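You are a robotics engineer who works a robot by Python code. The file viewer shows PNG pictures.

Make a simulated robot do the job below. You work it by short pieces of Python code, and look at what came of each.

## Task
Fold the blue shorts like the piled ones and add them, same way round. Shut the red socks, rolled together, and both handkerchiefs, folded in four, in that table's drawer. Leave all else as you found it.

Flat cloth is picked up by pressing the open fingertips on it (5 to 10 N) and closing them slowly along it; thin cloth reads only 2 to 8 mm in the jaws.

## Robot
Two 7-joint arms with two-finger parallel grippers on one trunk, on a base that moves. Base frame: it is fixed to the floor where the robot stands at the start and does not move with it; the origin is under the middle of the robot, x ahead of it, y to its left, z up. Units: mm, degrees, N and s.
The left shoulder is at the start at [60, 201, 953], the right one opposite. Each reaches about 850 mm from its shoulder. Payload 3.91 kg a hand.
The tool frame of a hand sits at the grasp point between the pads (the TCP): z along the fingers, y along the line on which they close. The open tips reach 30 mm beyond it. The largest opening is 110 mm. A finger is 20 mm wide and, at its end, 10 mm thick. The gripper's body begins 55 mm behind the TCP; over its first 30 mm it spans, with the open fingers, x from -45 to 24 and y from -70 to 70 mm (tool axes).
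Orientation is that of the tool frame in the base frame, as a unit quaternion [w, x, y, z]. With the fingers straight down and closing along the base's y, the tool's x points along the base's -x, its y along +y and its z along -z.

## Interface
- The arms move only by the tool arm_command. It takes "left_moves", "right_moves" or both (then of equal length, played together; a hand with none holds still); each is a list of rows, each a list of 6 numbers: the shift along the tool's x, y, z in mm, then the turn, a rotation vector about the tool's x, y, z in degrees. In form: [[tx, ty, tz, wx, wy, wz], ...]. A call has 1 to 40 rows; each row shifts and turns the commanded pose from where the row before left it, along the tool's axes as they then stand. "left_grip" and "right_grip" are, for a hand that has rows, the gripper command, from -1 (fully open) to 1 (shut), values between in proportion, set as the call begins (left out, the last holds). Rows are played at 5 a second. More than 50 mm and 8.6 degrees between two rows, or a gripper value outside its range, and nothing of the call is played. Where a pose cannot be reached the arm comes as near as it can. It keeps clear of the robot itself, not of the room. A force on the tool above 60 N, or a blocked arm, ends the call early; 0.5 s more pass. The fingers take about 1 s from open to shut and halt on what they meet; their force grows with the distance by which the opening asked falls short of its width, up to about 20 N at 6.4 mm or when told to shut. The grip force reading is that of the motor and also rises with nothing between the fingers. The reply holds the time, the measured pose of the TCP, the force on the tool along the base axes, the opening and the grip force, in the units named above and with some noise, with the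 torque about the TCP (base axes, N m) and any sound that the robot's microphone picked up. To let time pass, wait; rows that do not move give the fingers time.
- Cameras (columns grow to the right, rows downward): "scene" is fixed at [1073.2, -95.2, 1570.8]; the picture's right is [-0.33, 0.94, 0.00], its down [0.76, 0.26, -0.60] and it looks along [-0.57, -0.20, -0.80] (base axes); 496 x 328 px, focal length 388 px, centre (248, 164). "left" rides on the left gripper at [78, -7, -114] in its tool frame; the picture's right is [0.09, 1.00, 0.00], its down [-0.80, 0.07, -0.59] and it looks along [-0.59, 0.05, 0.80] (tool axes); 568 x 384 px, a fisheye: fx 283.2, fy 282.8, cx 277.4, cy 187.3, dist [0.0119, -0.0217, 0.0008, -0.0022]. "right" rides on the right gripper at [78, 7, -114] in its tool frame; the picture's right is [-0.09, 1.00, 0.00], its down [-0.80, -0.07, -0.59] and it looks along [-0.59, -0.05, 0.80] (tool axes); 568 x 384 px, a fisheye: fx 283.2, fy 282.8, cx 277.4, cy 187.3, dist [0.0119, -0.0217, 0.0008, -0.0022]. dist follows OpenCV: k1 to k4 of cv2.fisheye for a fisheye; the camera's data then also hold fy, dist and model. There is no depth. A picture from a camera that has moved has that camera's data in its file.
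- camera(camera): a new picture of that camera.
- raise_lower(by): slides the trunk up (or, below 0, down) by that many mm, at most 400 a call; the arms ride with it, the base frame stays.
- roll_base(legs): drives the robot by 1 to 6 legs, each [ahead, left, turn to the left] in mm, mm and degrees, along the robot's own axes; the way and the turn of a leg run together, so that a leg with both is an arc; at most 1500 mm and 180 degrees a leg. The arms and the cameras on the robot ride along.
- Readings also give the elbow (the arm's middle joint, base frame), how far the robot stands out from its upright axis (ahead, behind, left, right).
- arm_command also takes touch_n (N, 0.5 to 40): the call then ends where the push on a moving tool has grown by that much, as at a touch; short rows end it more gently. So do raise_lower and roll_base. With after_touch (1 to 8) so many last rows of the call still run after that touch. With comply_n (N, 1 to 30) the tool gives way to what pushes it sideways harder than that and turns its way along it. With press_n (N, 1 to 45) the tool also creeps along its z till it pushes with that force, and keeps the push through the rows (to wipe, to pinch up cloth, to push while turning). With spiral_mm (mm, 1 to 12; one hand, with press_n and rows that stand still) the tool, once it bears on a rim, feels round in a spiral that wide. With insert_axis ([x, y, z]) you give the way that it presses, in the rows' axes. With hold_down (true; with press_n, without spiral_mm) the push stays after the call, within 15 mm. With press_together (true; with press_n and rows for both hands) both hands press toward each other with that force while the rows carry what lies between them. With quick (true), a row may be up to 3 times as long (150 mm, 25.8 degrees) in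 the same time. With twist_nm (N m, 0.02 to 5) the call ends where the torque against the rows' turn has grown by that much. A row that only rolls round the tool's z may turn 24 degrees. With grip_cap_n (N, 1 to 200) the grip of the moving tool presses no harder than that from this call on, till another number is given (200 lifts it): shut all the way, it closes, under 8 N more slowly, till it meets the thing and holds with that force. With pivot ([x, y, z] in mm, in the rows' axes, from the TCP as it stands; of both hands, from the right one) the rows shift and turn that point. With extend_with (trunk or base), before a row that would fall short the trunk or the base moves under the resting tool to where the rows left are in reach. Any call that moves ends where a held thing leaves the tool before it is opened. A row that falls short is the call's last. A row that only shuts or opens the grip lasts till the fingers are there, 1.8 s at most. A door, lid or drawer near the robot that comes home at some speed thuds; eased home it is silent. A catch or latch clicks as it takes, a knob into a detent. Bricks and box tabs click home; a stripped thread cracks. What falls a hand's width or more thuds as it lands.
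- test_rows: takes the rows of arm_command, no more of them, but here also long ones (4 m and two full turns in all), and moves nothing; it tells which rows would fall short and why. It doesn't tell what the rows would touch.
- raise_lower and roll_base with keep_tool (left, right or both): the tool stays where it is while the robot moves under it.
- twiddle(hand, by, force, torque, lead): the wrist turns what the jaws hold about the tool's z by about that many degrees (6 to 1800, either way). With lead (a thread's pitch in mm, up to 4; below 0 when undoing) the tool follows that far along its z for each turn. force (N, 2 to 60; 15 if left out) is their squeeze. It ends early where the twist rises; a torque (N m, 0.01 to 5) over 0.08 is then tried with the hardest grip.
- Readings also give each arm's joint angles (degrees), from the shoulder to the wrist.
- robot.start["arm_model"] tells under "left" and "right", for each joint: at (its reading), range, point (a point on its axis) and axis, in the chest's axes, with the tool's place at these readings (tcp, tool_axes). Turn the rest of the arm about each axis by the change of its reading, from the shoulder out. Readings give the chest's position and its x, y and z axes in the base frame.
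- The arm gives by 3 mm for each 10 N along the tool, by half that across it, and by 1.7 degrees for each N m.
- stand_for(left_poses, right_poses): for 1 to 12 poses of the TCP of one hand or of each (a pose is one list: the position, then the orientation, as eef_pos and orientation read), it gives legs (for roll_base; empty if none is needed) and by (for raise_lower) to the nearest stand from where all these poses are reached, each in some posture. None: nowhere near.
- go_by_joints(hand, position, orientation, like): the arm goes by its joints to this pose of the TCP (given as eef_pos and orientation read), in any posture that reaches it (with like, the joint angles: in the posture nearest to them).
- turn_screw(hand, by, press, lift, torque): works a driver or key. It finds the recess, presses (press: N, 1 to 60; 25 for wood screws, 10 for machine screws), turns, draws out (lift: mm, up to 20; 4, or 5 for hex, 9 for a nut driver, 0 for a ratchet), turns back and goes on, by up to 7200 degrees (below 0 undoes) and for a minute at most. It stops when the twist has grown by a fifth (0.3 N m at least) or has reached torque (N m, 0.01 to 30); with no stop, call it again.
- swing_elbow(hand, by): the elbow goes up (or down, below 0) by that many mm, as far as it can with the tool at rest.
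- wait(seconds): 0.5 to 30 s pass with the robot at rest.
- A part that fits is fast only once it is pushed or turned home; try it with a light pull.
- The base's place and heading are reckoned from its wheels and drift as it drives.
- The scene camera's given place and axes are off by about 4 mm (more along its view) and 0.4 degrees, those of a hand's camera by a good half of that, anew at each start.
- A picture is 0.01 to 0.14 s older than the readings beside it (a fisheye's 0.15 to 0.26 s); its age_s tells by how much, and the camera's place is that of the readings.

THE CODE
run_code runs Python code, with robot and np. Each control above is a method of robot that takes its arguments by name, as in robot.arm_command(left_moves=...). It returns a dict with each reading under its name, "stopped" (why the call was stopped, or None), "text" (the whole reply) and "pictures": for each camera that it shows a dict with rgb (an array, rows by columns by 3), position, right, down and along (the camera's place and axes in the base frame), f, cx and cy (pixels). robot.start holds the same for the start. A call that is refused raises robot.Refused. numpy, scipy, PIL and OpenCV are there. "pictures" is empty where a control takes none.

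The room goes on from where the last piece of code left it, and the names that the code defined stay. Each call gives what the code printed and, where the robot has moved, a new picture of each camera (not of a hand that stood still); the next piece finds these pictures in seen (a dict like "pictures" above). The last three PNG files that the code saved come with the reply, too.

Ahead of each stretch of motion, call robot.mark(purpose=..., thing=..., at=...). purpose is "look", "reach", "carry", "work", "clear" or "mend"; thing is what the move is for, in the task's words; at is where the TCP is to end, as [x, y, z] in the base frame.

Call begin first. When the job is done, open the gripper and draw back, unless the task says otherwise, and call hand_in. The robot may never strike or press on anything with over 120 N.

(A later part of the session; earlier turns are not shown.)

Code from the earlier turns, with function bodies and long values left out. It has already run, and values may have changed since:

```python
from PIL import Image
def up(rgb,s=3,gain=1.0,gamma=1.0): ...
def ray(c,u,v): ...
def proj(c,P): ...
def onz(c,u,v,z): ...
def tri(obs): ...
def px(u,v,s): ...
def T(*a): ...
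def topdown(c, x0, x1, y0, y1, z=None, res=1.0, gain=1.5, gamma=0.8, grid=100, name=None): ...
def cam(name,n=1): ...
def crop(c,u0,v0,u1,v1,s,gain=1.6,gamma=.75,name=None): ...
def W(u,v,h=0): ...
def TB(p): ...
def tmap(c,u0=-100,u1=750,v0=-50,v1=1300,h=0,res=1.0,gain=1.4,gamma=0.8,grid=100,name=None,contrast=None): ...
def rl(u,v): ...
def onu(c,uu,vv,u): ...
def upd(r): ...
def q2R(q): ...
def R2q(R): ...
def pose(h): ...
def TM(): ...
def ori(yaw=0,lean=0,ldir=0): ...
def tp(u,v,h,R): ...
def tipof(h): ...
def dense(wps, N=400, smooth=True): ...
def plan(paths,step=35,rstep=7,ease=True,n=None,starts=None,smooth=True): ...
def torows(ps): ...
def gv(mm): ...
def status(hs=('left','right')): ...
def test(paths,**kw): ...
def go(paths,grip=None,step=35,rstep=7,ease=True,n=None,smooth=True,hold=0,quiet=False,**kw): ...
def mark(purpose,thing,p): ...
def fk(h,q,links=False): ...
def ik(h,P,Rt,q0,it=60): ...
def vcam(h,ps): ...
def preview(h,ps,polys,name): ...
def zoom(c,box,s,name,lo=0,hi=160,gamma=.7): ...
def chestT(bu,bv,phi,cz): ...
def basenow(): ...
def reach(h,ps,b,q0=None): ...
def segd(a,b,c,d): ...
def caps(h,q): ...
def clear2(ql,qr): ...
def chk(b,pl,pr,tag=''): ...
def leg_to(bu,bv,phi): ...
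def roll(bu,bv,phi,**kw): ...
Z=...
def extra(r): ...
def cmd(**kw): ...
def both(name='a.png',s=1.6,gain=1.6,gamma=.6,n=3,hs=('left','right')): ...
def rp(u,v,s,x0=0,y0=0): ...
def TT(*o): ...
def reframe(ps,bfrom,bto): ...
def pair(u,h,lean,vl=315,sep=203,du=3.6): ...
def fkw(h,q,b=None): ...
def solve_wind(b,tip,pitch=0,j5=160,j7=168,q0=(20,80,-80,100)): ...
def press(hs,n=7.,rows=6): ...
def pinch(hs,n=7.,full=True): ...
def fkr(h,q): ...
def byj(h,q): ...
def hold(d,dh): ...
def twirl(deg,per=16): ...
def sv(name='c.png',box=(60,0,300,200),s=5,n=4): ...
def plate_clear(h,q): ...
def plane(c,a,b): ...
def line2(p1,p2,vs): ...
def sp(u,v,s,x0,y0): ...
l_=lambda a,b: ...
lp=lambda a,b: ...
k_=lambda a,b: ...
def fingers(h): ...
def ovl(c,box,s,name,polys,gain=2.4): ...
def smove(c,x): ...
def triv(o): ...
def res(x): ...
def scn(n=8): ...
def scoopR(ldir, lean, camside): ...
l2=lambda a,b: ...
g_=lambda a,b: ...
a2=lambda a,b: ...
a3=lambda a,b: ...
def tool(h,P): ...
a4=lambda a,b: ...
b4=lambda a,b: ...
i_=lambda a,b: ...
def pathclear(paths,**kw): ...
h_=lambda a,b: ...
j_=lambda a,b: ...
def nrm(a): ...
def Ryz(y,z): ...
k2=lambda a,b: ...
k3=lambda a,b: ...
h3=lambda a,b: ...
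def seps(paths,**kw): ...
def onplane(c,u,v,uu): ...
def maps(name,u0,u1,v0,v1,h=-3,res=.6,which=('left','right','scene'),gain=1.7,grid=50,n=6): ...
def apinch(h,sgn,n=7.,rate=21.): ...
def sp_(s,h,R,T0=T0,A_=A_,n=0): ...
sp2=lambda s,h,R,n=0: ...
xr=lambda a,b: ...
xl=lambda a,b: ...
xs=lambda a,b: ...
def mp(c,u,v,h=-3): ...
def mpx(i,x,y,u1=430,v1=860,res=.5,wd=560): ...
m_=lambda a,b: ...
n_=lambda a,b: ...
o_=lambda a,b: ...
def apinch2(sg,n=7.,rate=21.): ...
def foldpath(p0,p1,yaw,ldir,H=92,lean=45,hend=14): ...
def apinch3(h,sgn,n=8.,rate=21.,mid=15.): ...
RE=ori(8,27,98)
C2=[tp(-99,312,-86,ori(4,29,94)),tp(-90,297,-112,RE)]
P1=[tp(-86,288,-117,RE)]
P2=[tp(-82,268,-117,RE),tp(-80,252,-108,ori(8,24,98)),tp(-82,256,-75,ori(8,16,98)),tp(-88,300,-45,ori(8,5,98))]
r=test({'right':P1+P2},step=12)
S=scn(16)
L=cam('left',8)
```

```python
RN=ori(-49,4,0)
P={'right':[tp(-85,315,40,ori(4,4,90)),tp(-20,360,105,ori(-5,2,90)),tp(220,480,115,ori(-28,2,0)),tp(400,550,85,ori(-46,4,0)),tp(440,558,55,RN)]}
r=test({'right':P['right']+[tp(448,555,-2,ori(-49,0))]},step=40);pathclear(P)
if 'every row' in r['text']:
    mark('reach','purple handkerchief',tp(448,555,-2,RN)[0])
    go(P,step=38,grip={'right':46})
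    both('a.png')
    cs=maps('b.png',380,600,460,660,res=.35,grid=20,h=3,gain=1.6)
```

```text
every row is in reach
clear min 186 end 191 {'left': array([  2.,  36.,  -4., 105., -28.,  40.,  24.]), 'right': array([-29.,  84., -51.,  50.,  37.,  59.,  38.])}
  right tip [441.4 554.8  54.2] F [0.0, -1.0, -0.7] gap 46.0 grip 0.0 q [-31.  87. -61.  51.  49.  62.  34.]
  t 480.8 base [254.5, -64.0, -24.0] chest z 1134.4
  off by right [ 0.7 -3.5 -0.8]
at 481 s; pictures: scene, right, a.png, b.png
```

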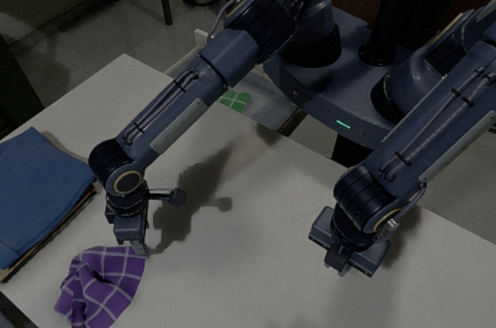

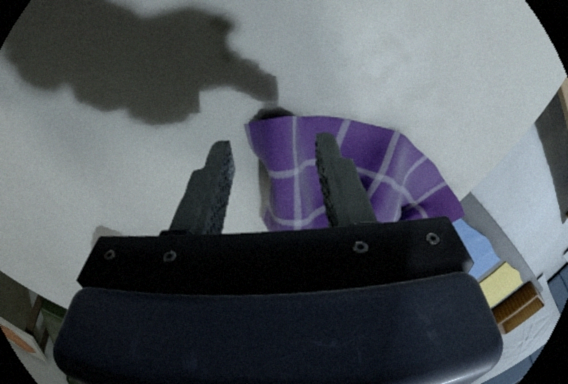

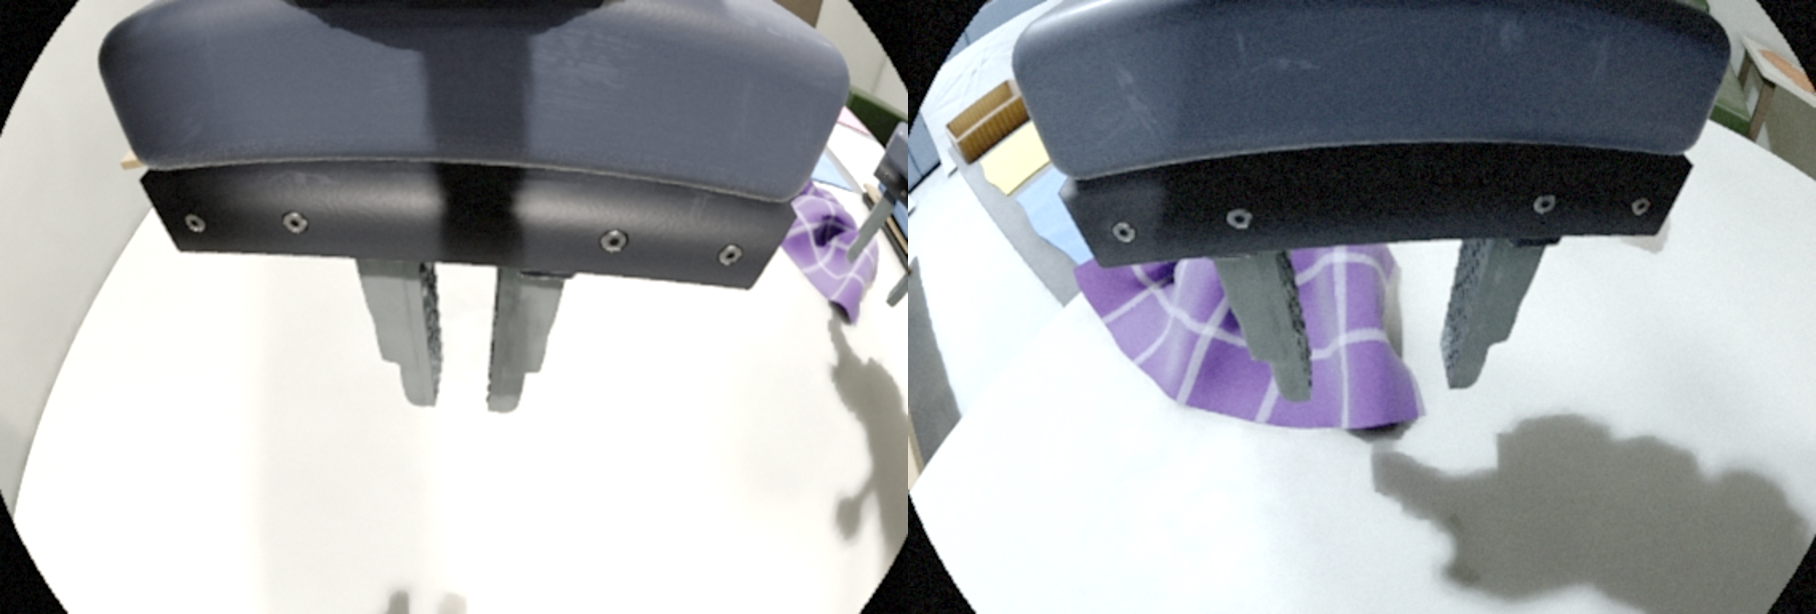

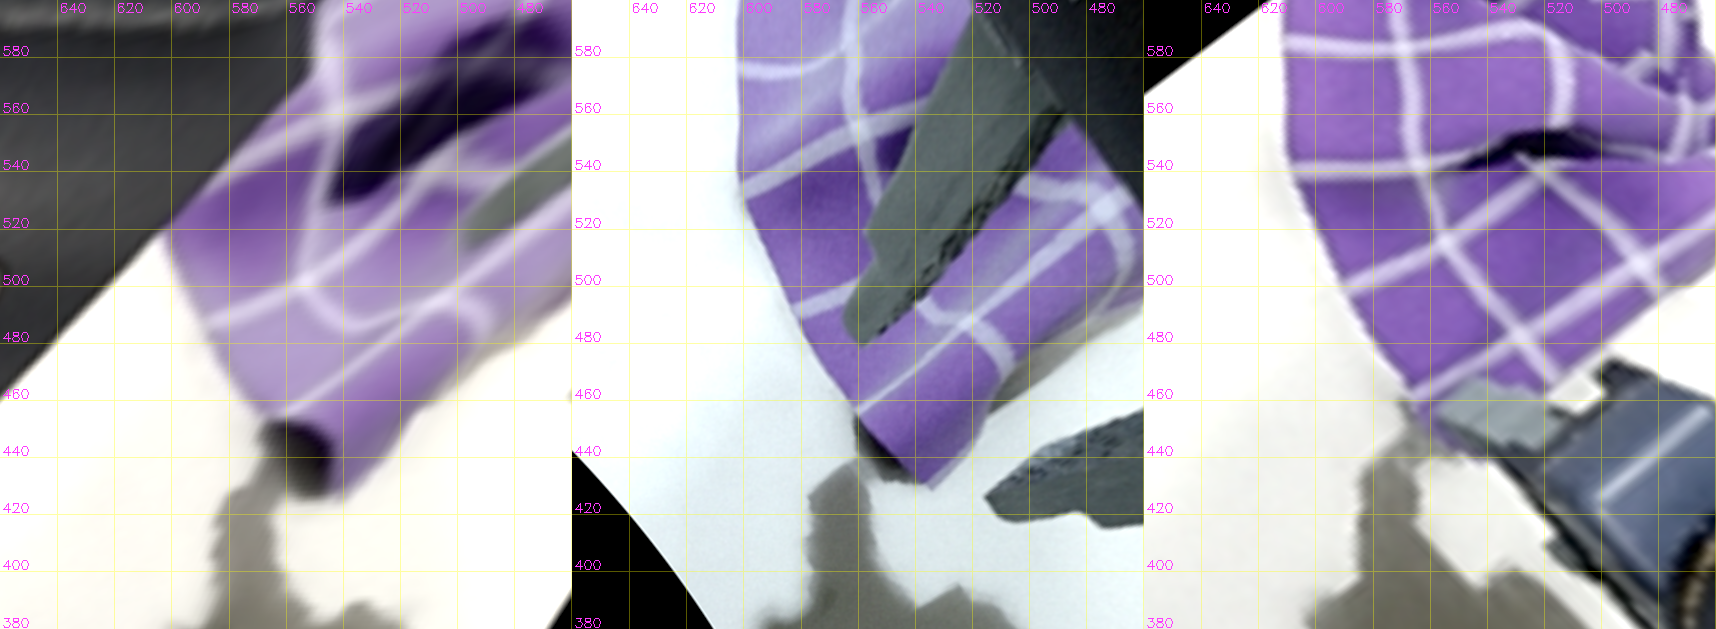

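```python
RN=ori(-47,1,43)
P={'right':[tp(444,542,25,RN),tp(445,537.5,2,RN)]}
r=test(P)
if 'every row' in r['text']:
    go(P,step=18,grip={'right':40})
    press(['right'],n=5,rows=4)
    c=cam('right',4);a=np.array(up(c['rgb'][::-1,::-1][130:330,200:400],4,1.8,.6))
    Image.fromarray(a).save('a.png')
```

```text
every row is in reach
  right tip [445.3 537.2   1.7] F [0.1, -1.4, -0.3] gap 40.0 grip 0.1 q [-24.  92. -59.  42.  48.  64.  33.]
  t 482.3 base [254.5, -64.0, -24.0] chest z 1134.4
  right tip [446.  537.7  -2.6] F [-0.3, -0.1, 7.5] gap 40.0 grip 0.0 q [-23.  93. -59.  41.  48.  63.  33.]
  t 483.2 base [254.5, -64.0, -24.0] chest z 1134.6
at 483 s; pictures: scene, right, a.png
```

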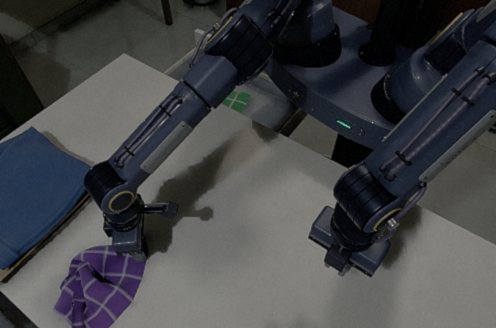

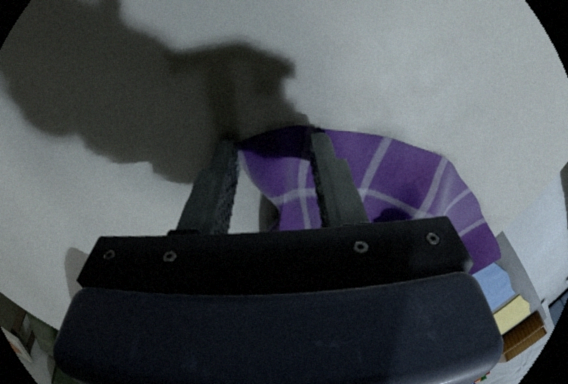

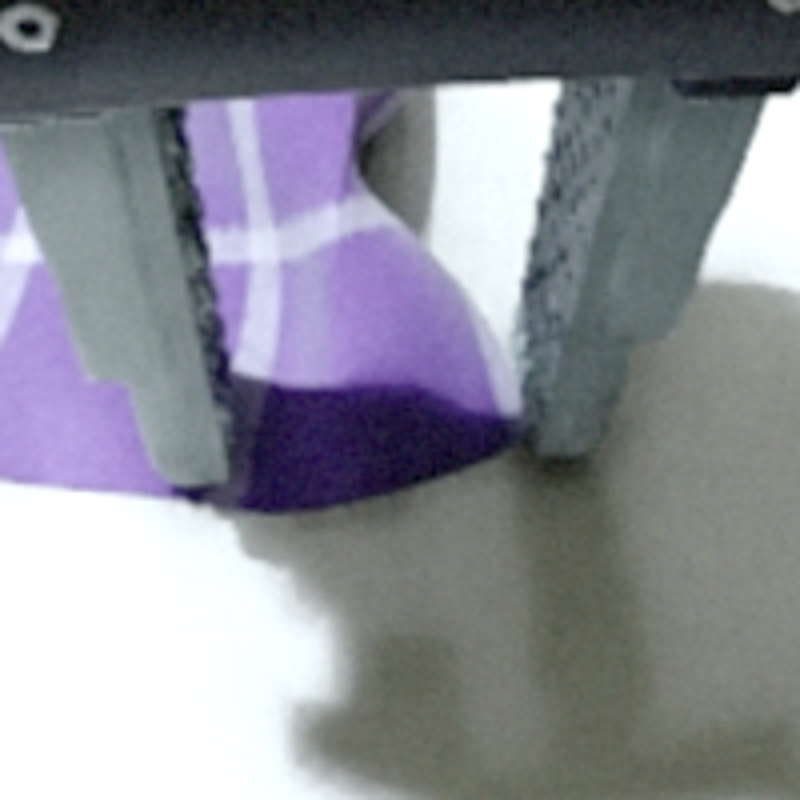

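```python
mark('work','purple handkerchief',pose('right')[0])
cmd(right_moves=[Z],right_grip=gv(13),press_n=6,grip_cap_n=7.8);status(['right'])
c=cam('right',4);a=np.array(up(c['rgb'][::-1,::-1][130:330,200:400],4,2.2,.6))
cmd(right_moves=[Z],right_grip=1,press_n=6,grip_cap_n=200);status(['right'])
c=cam('right',4);b=np.array(up(c['rgb'][::-1,::-1][130:330,200:400],4,2.2,.6))
Image.fromarray(np.hstack([a,b])).save('a.png')
```

```text
right tip [446.2 537.5  -2.8] F [-0.3, -1.4, 6.0] gap 12.2 grip 2.0 q [-23.  93. -59.  41.  47.  64.  33.]
  t 485.4 base [254.5, -64.0, -24.0] chest z 1134.4
  right tip [446.1 537.4  -2.8] F [-0.5, -1.7, 5.9] gap 3.9 grip 2.8 q [-23.  93. -59.  41.  47.  64.  33.]
  t 490.6 base [254.5, -64.0, -24.0] chest z 1134.4
at 491 s; pictures: scene, right, a.png
```

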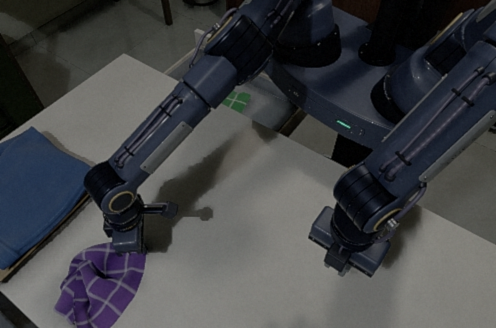

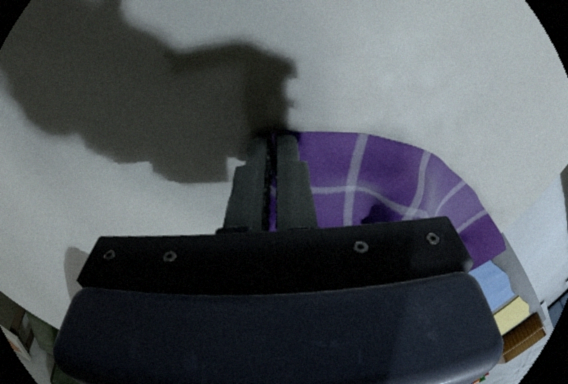

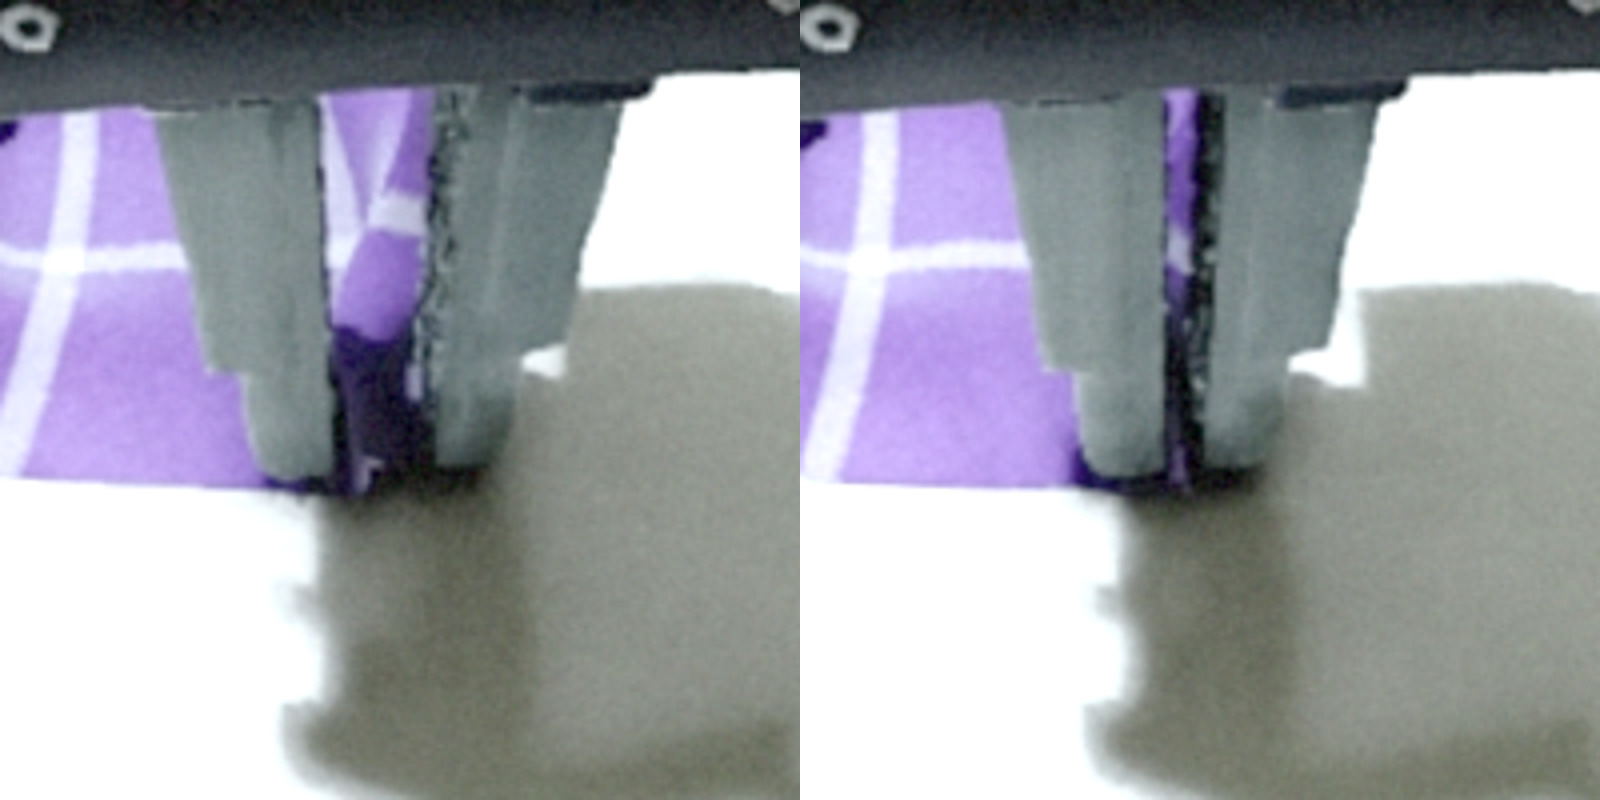

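```python
P={'right':[tp(440,535,14,ori(-47)),tp(400,520,35,ori(-50)),tp(320,492,45,ori(-52)),tp(262,470,45,ori(-52))]}
r=test(P);pathclear(P)
if 'every row' in r['text']:
    mark('carry','purple handkerchief',P['right'][-1][0])
    go(P,step=26,grip={'right':0},grip_cap_n=200)
    both('a.png')
    cs=maps('b.png',220,620,400,760,res=.6,grid=50,h=3,gain=1.6)
```

```text
every row is in reach
clear min 205 end 264 {'left': array([  2.,  36.,  -4., 105., -28.,  40.,  24.]), 'right': array([-33.,  66., -49.,  97.,  42.,  37.,  15.])}
  right tip [261.2 470.4  41.4] F [0.2, -1.0, -0.3] gap 2.1 grip 19.8 q [-37.  70. -56.  99.  53.  41.   7.]
  t 493.0 base [254.5, -64.0, -24.0] chest z 1133.6
  off by right [-0.8  0.6 -3.6]
at 493 s; pictures: scene, right, a.png, b.png
```

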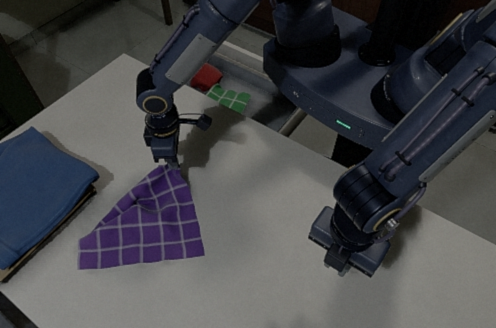

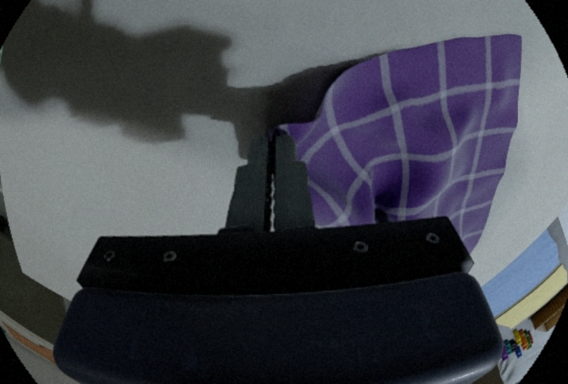

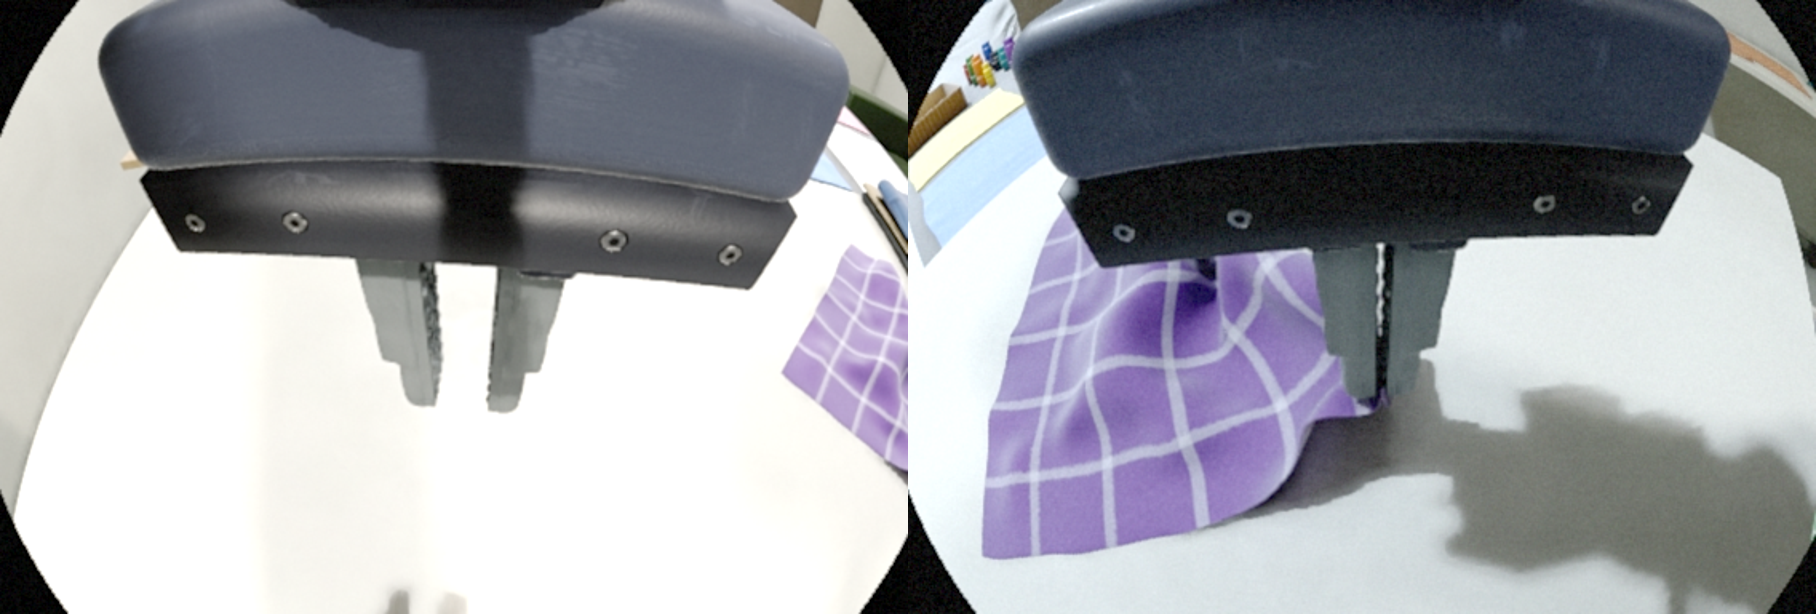

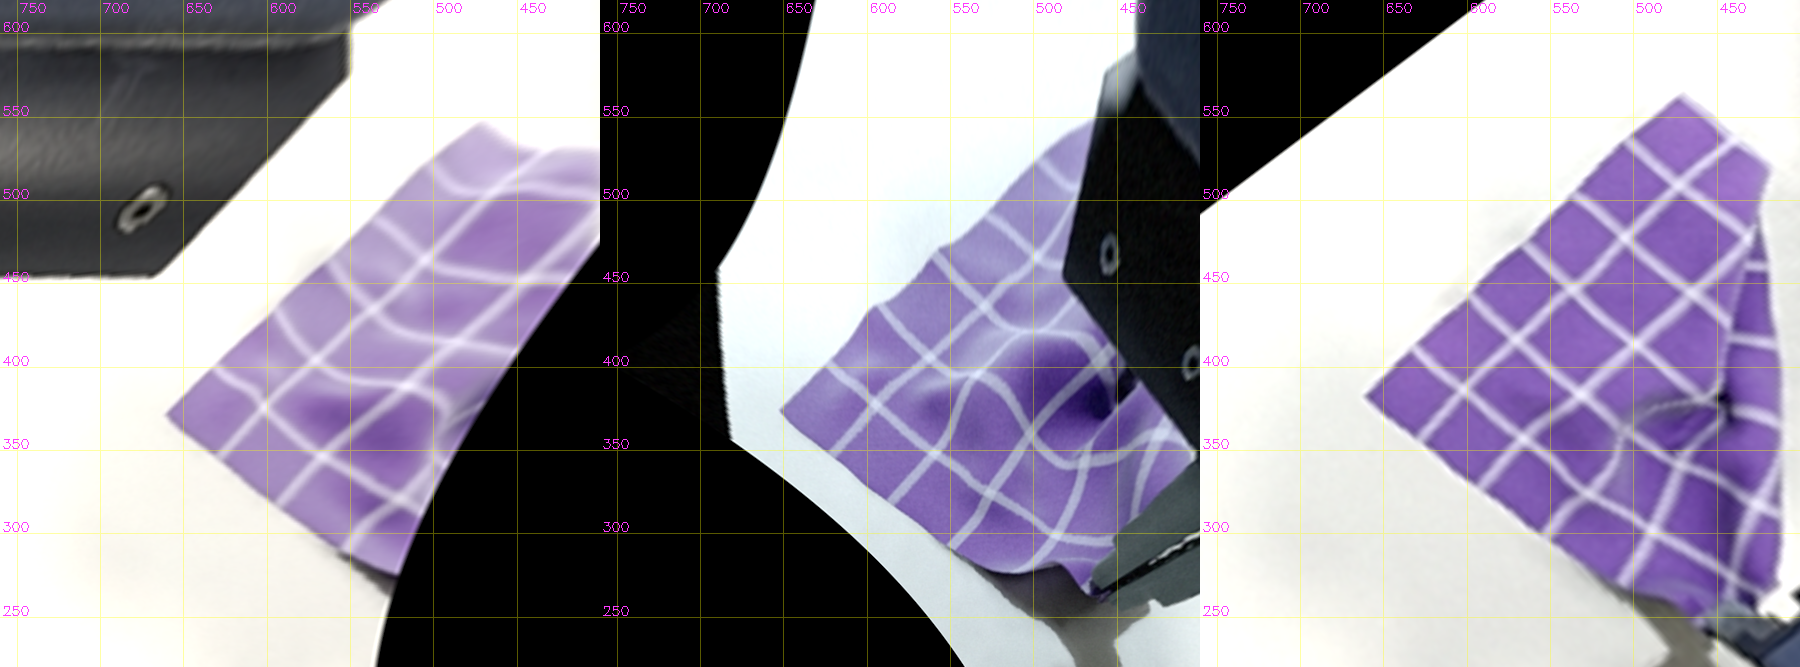

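```python
RF=ori(-39,1,231)
P={'left':[tp(330,770,95,ori(-20)),tp(366,662,52,ori(-37)),tp(372,646,22,RF)]}
r=test({'left':P['left']+[tp(372,645,-2,RF)]});c=pathclear({'left':P['left']+[tp(363,634,-2,RF)]})
if 'every row' in r['text'] and c>15:
    mark('reach','purple handkerchief',tp(372,645,-2,RF)[0])
    go(P,step=34,grip={'left':35})
    both('a.png')
    cs=maps('b.png',300,440,580,720,res=.25,grid=20,h=-3,gain=1.6,which=('left','right'))
```

```text
every row is in reach
clear min 44 end 44 {'left': array([-14.,  78.,   7.,  63., -33.,  50.,   8.]), 'right': array([-37.,  70., -56.,  99.,  53.,  41.,   7.])}
  left tip [372.2 645.8  23.3] F [-0.4, 0.1, -0.1] gap 34.8 grip 0.0 q [-14.  74.   7.  65. -32.  52.   7.]
  t 496.1 base [254.5, -64.0, -24.0] chest z 1133.6
at 496 s; pictures: scene, left, a.png, b.png
```

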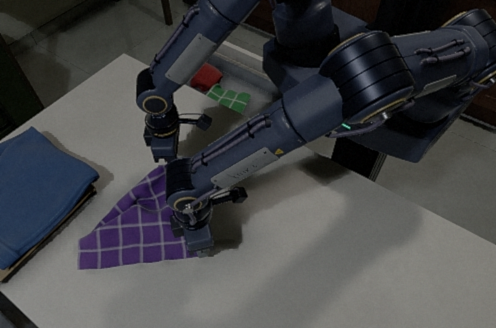

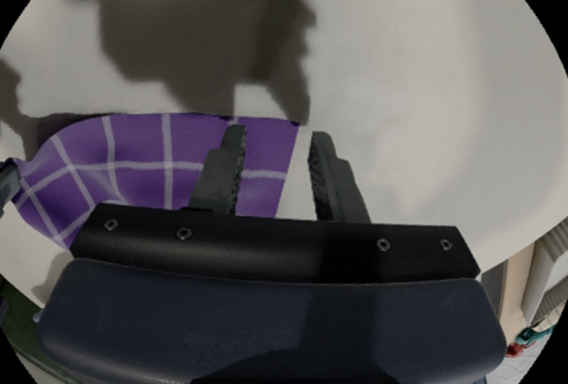

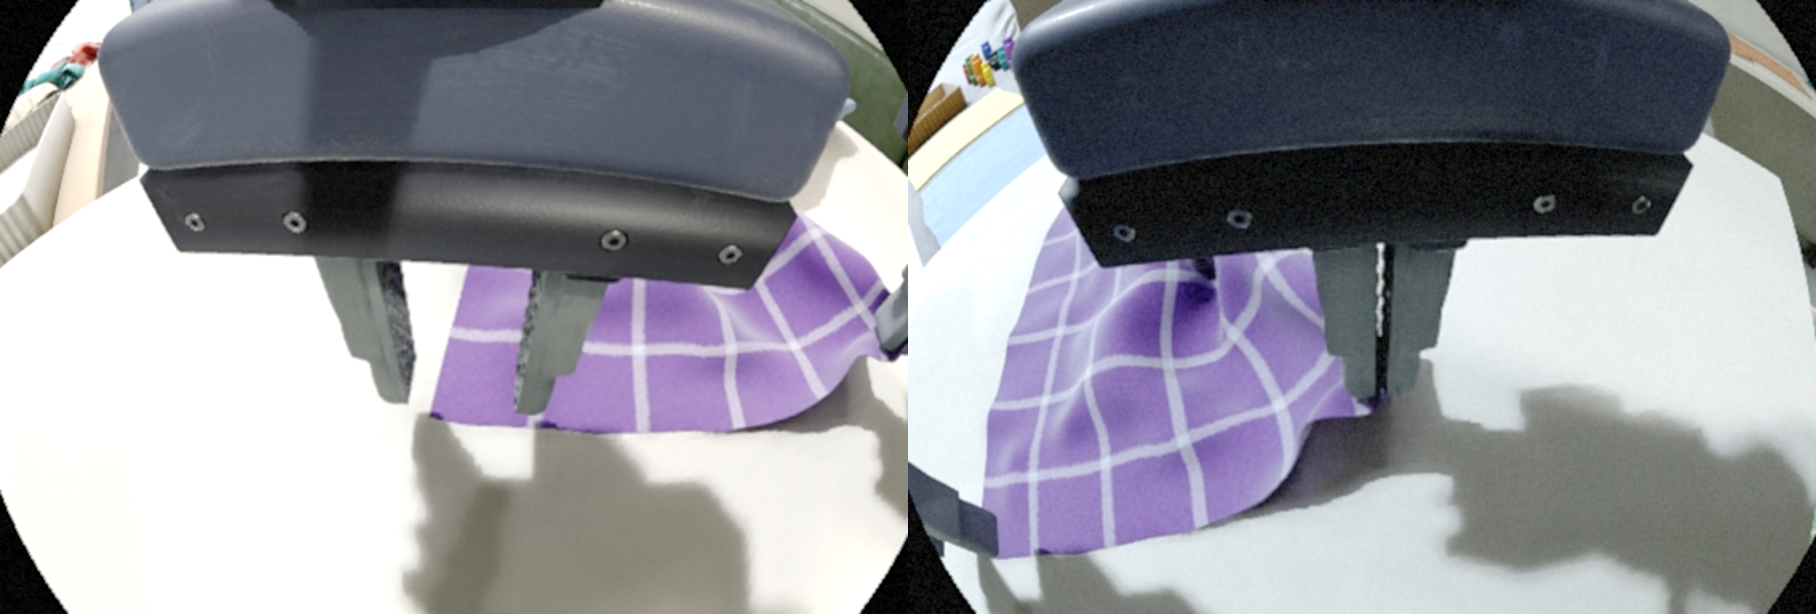

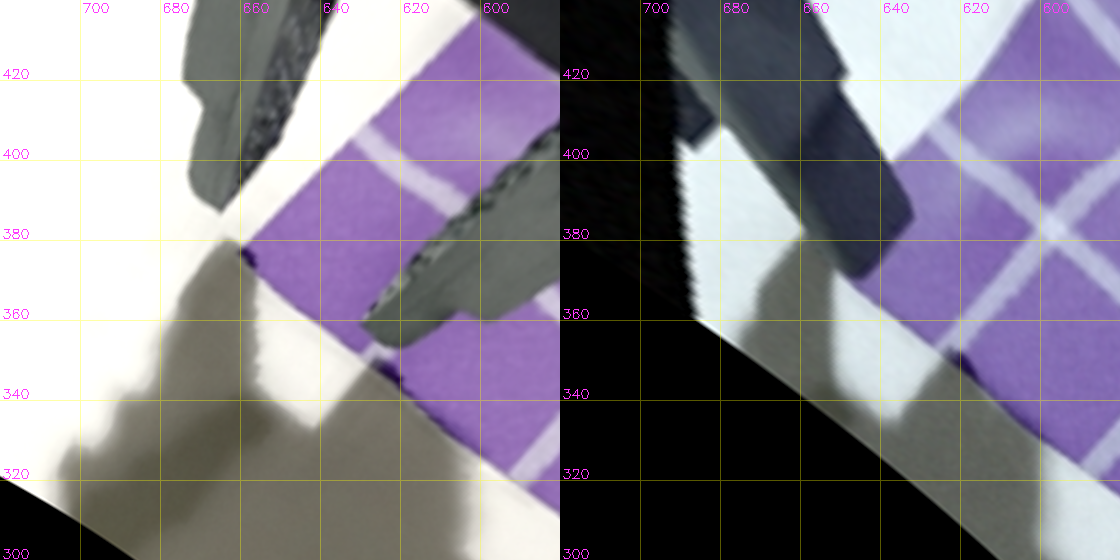

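```python
RF=ori(-38,1,232)
go({'left':[tp(376.3,642.6,1.5,RF)]},n=4)
press(['left'],n=6,rows=4)
c=cam('left',4);a=np.array(up(c['rgb'][::-1,::-1][130:330,200:400],4,1.8,.6))
mark('work','purple handkerchief',tp(367,631,-3,RF)[0])
apinch2({'left':-1},n=8)
c=cam('left',4);b=np.array(up(c['rgb'][::-1,::-1][130:330,200:400],4,1.8,.6))
Image.fromarray(np.hstack([a,b])).save('a.png')
```

```text
left tip [3.764e+02 6.431e+02 6.000e-01] F [0.1, -0.1, -0.6] gap 34.8 grip 0.1 q [-13.  78.   6.  62. -32.  51.   7.]
  t 497.4 base [254.5, -64.0, -24.0] chest z 1133.6
  left tip [376.5 642.3  -3.3] F [-0.3, 1.4, 7.2] gap 34.8 grip 0.1 q [-13.  78.   6.  61. -32.  51.   7.]
  t 498.3 base [254.4, -64.0, -24.0] chest z 1133.8
  left tip [367.9 630.1  -3. ] F [1.1, 1.8, 7.7] gap 2.1 grip 8.0 q [-15.  78.   6.  62. -32.  50.   9.]
  t 501.0 base [254.5, -64.0, -24.0] chest z 1133.6
at 501 s; pictures: scene, left, a.png
```

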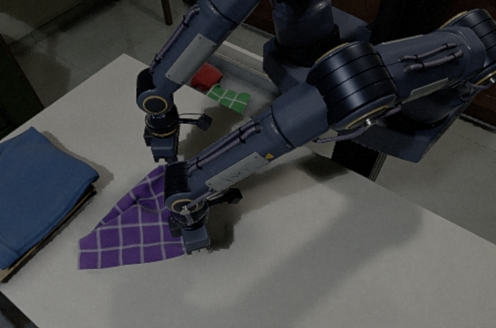

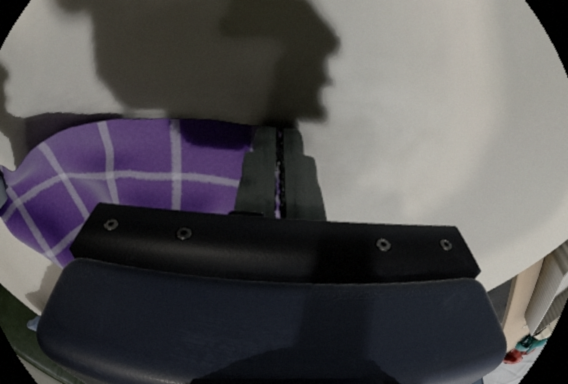

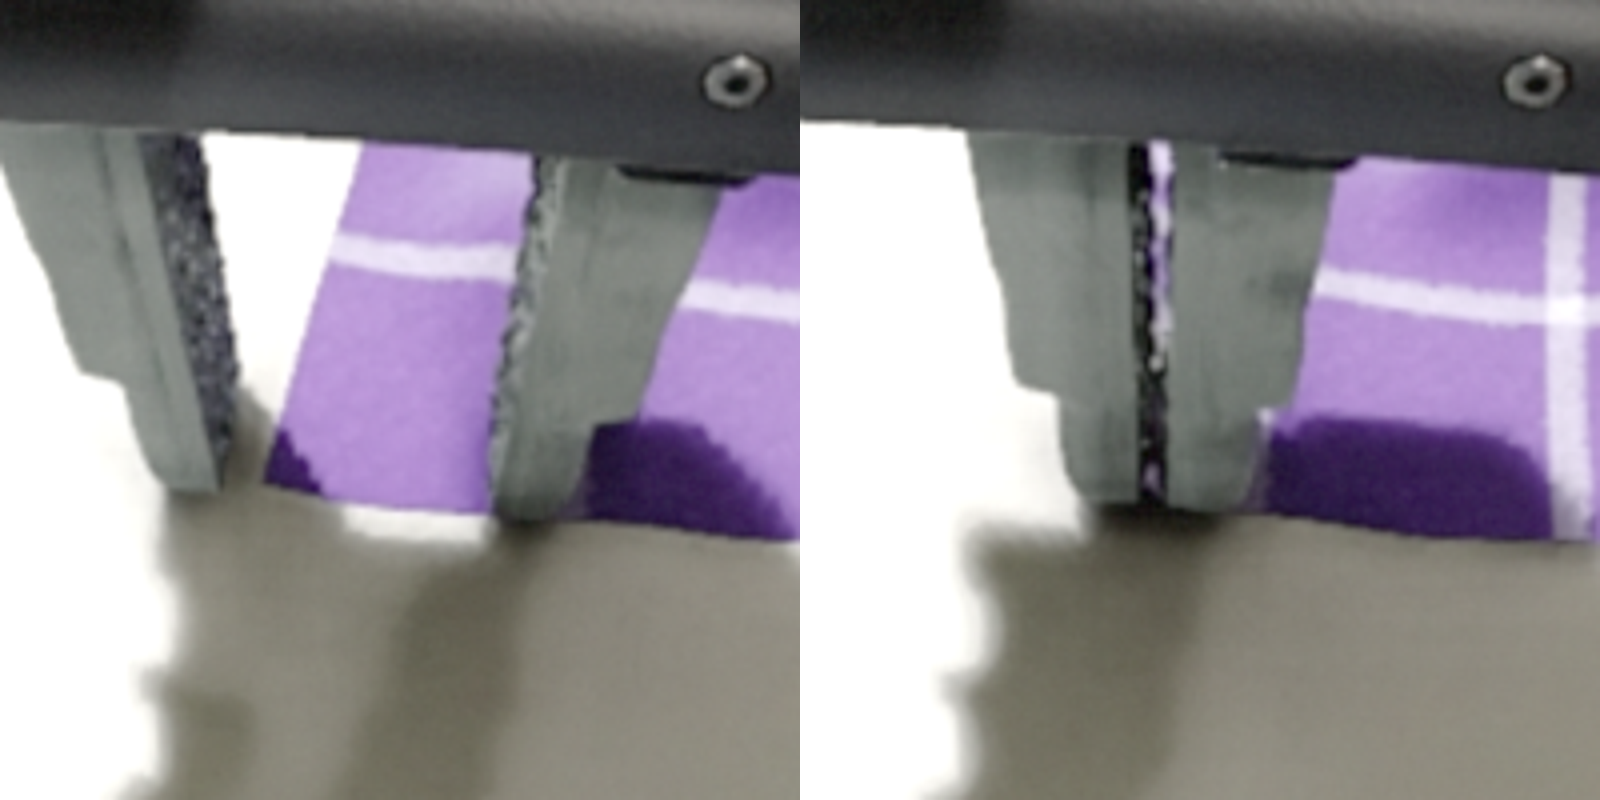

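```python
def pair(c_u,c_v,h,yaw,sep,dh=0):
    d=np.array([-np.sin(np.radians(yaw)),np.cos(np.radians(yaw))])*sep/2
    return tp(c_u+d[0],c_v+d[1],h+dh,ori(yaw)),tp(c_u-d[0],c_v-d[1],h,ori(yaw))
ws=[pair(308,560,58,-31,197,-10),pair(280,592,160,-19,199),pair(235,620,262,-7,200),pair(205,630,298,0,201)]
P={'left':[w[0] for w in ws],'right':[w[1] for w in ws]}
r=test(P);pathclear(P);seps(P)
```

```text
every row is in reach
clear min 28 end 31 {'left': array([-30.,  22.,   1., 103., -19.,  67.,  47.]), 'right': array([-67.,  36., -67., 101.,  14.,  66.,  -9.])}
sep [197, 197, 197, 197, 198, 198, 199, 199, 199, 199, 200, 200, 200, 201, 201]
at 501 s; pictures: scene
```

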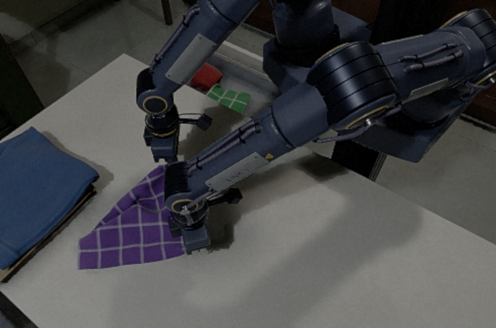

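```python
mark('work','purple handkerchief',P['left'][-1][0])
go(P,step=26,grip={'left':0,'right':0},grip_cap_n=200)
import time;time.sleep(2)
both('a.png')
sv('c.png',box=(100,40,340,280),s=4)
```

```text
left tip [204.4 730.7 294.8] F [-0.1, -0.1, -0.5] gap 2.1 grip 20.2 q [-29.  22.   1. 103. -19.  66.  48.]
  right tip [205.4 528.8 297.3] F [0.2, -1.0, -0.7] gap 2.1 grip 19.7 q [-70.  39. -74. 102.  19.  67. -14.]
  t 504.9 base [254.5, -64.0, -24.0] chest z 1134.2
  off by left [-0.5  0.3 -3.2]
at 508 s; pictures: scene, right, left, a.png, c.png
```

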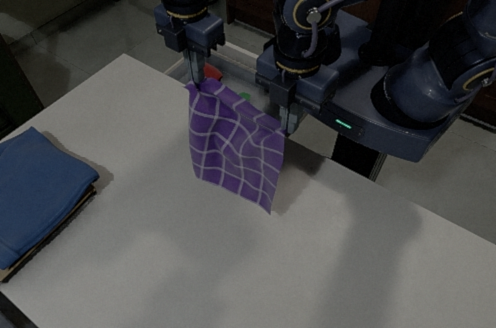

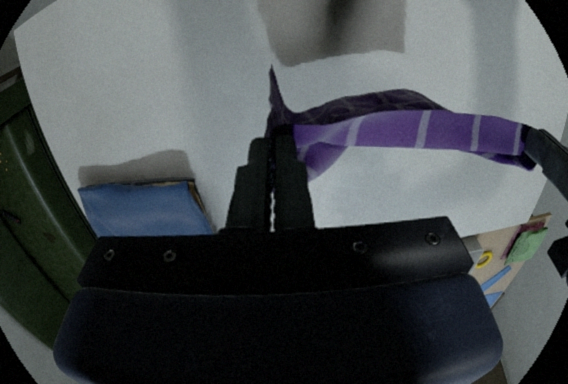

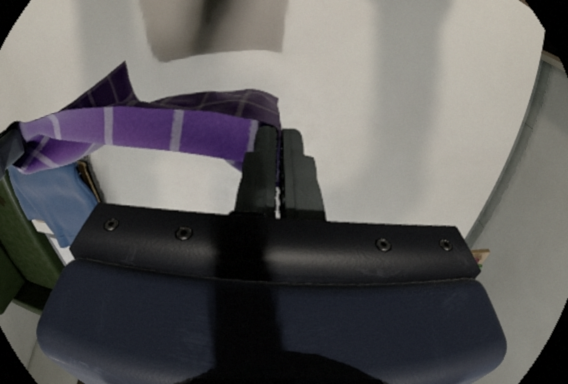

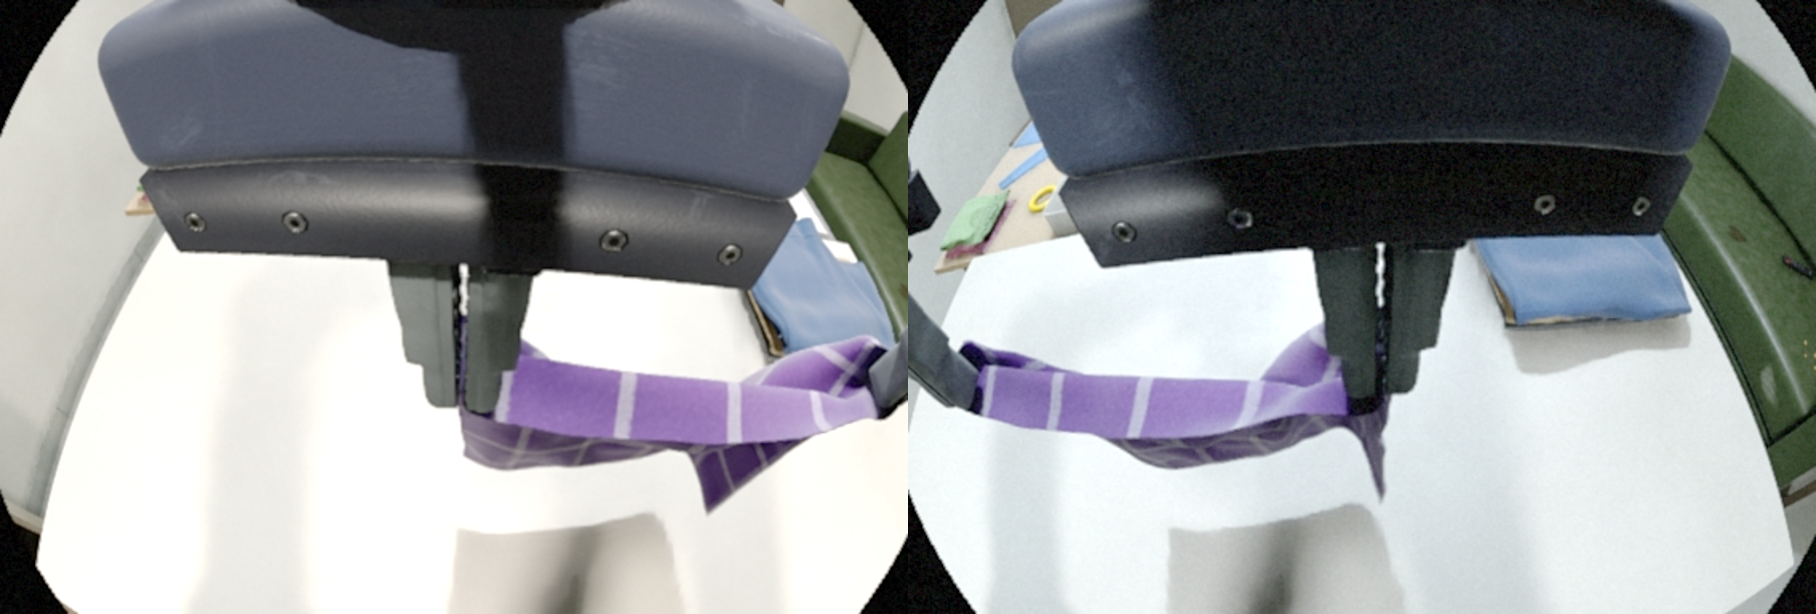

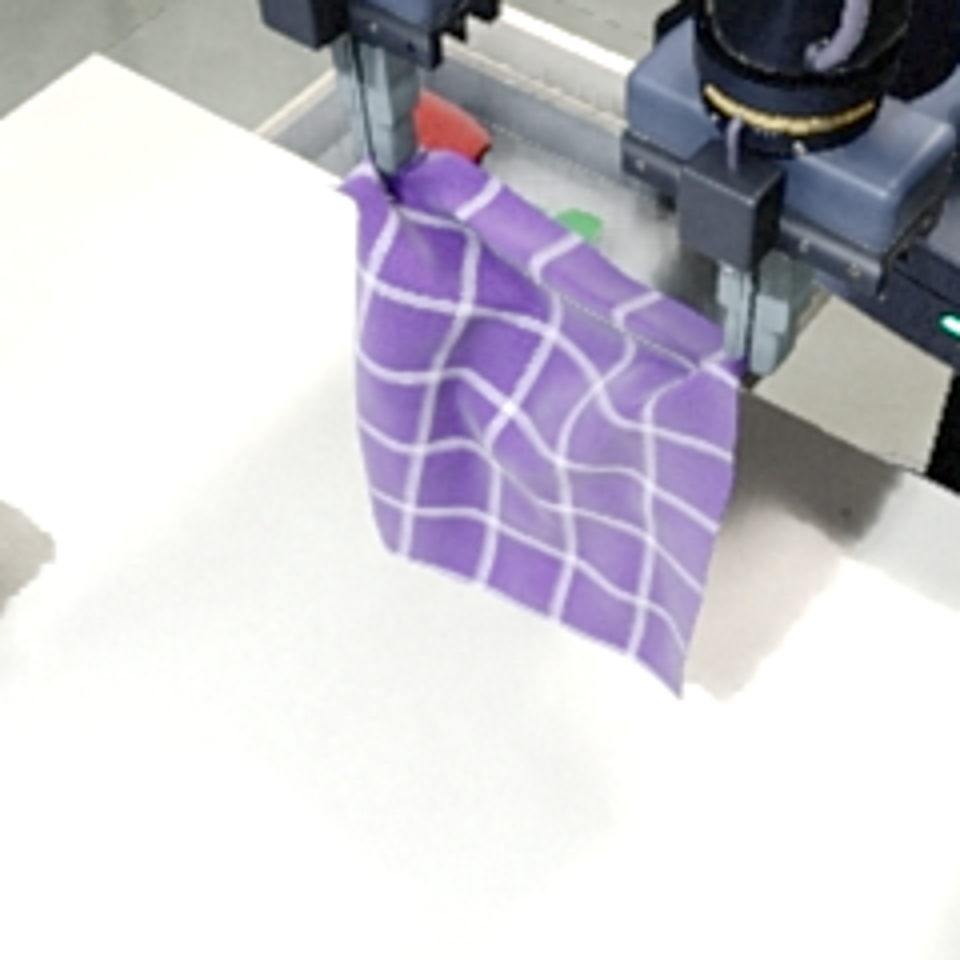

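```python
L=cam('left',8);R_=cam('right',8);S=scn(10)
Image.fromarray(np.vstack([np.array(up(L['rgb'][::-1,::-1][190:330,270:568],5,2.2,.6)),np.array(up(R_['rgb'][::-1,::-1][190:330,10:308],5,2.4,.6))])).save('a.png')
crop(S,175,70,295,220,7,gain=2.2,gamma=.7,name='c.png')
```

```text
at 508 s; pictures: a.png, c.png
```

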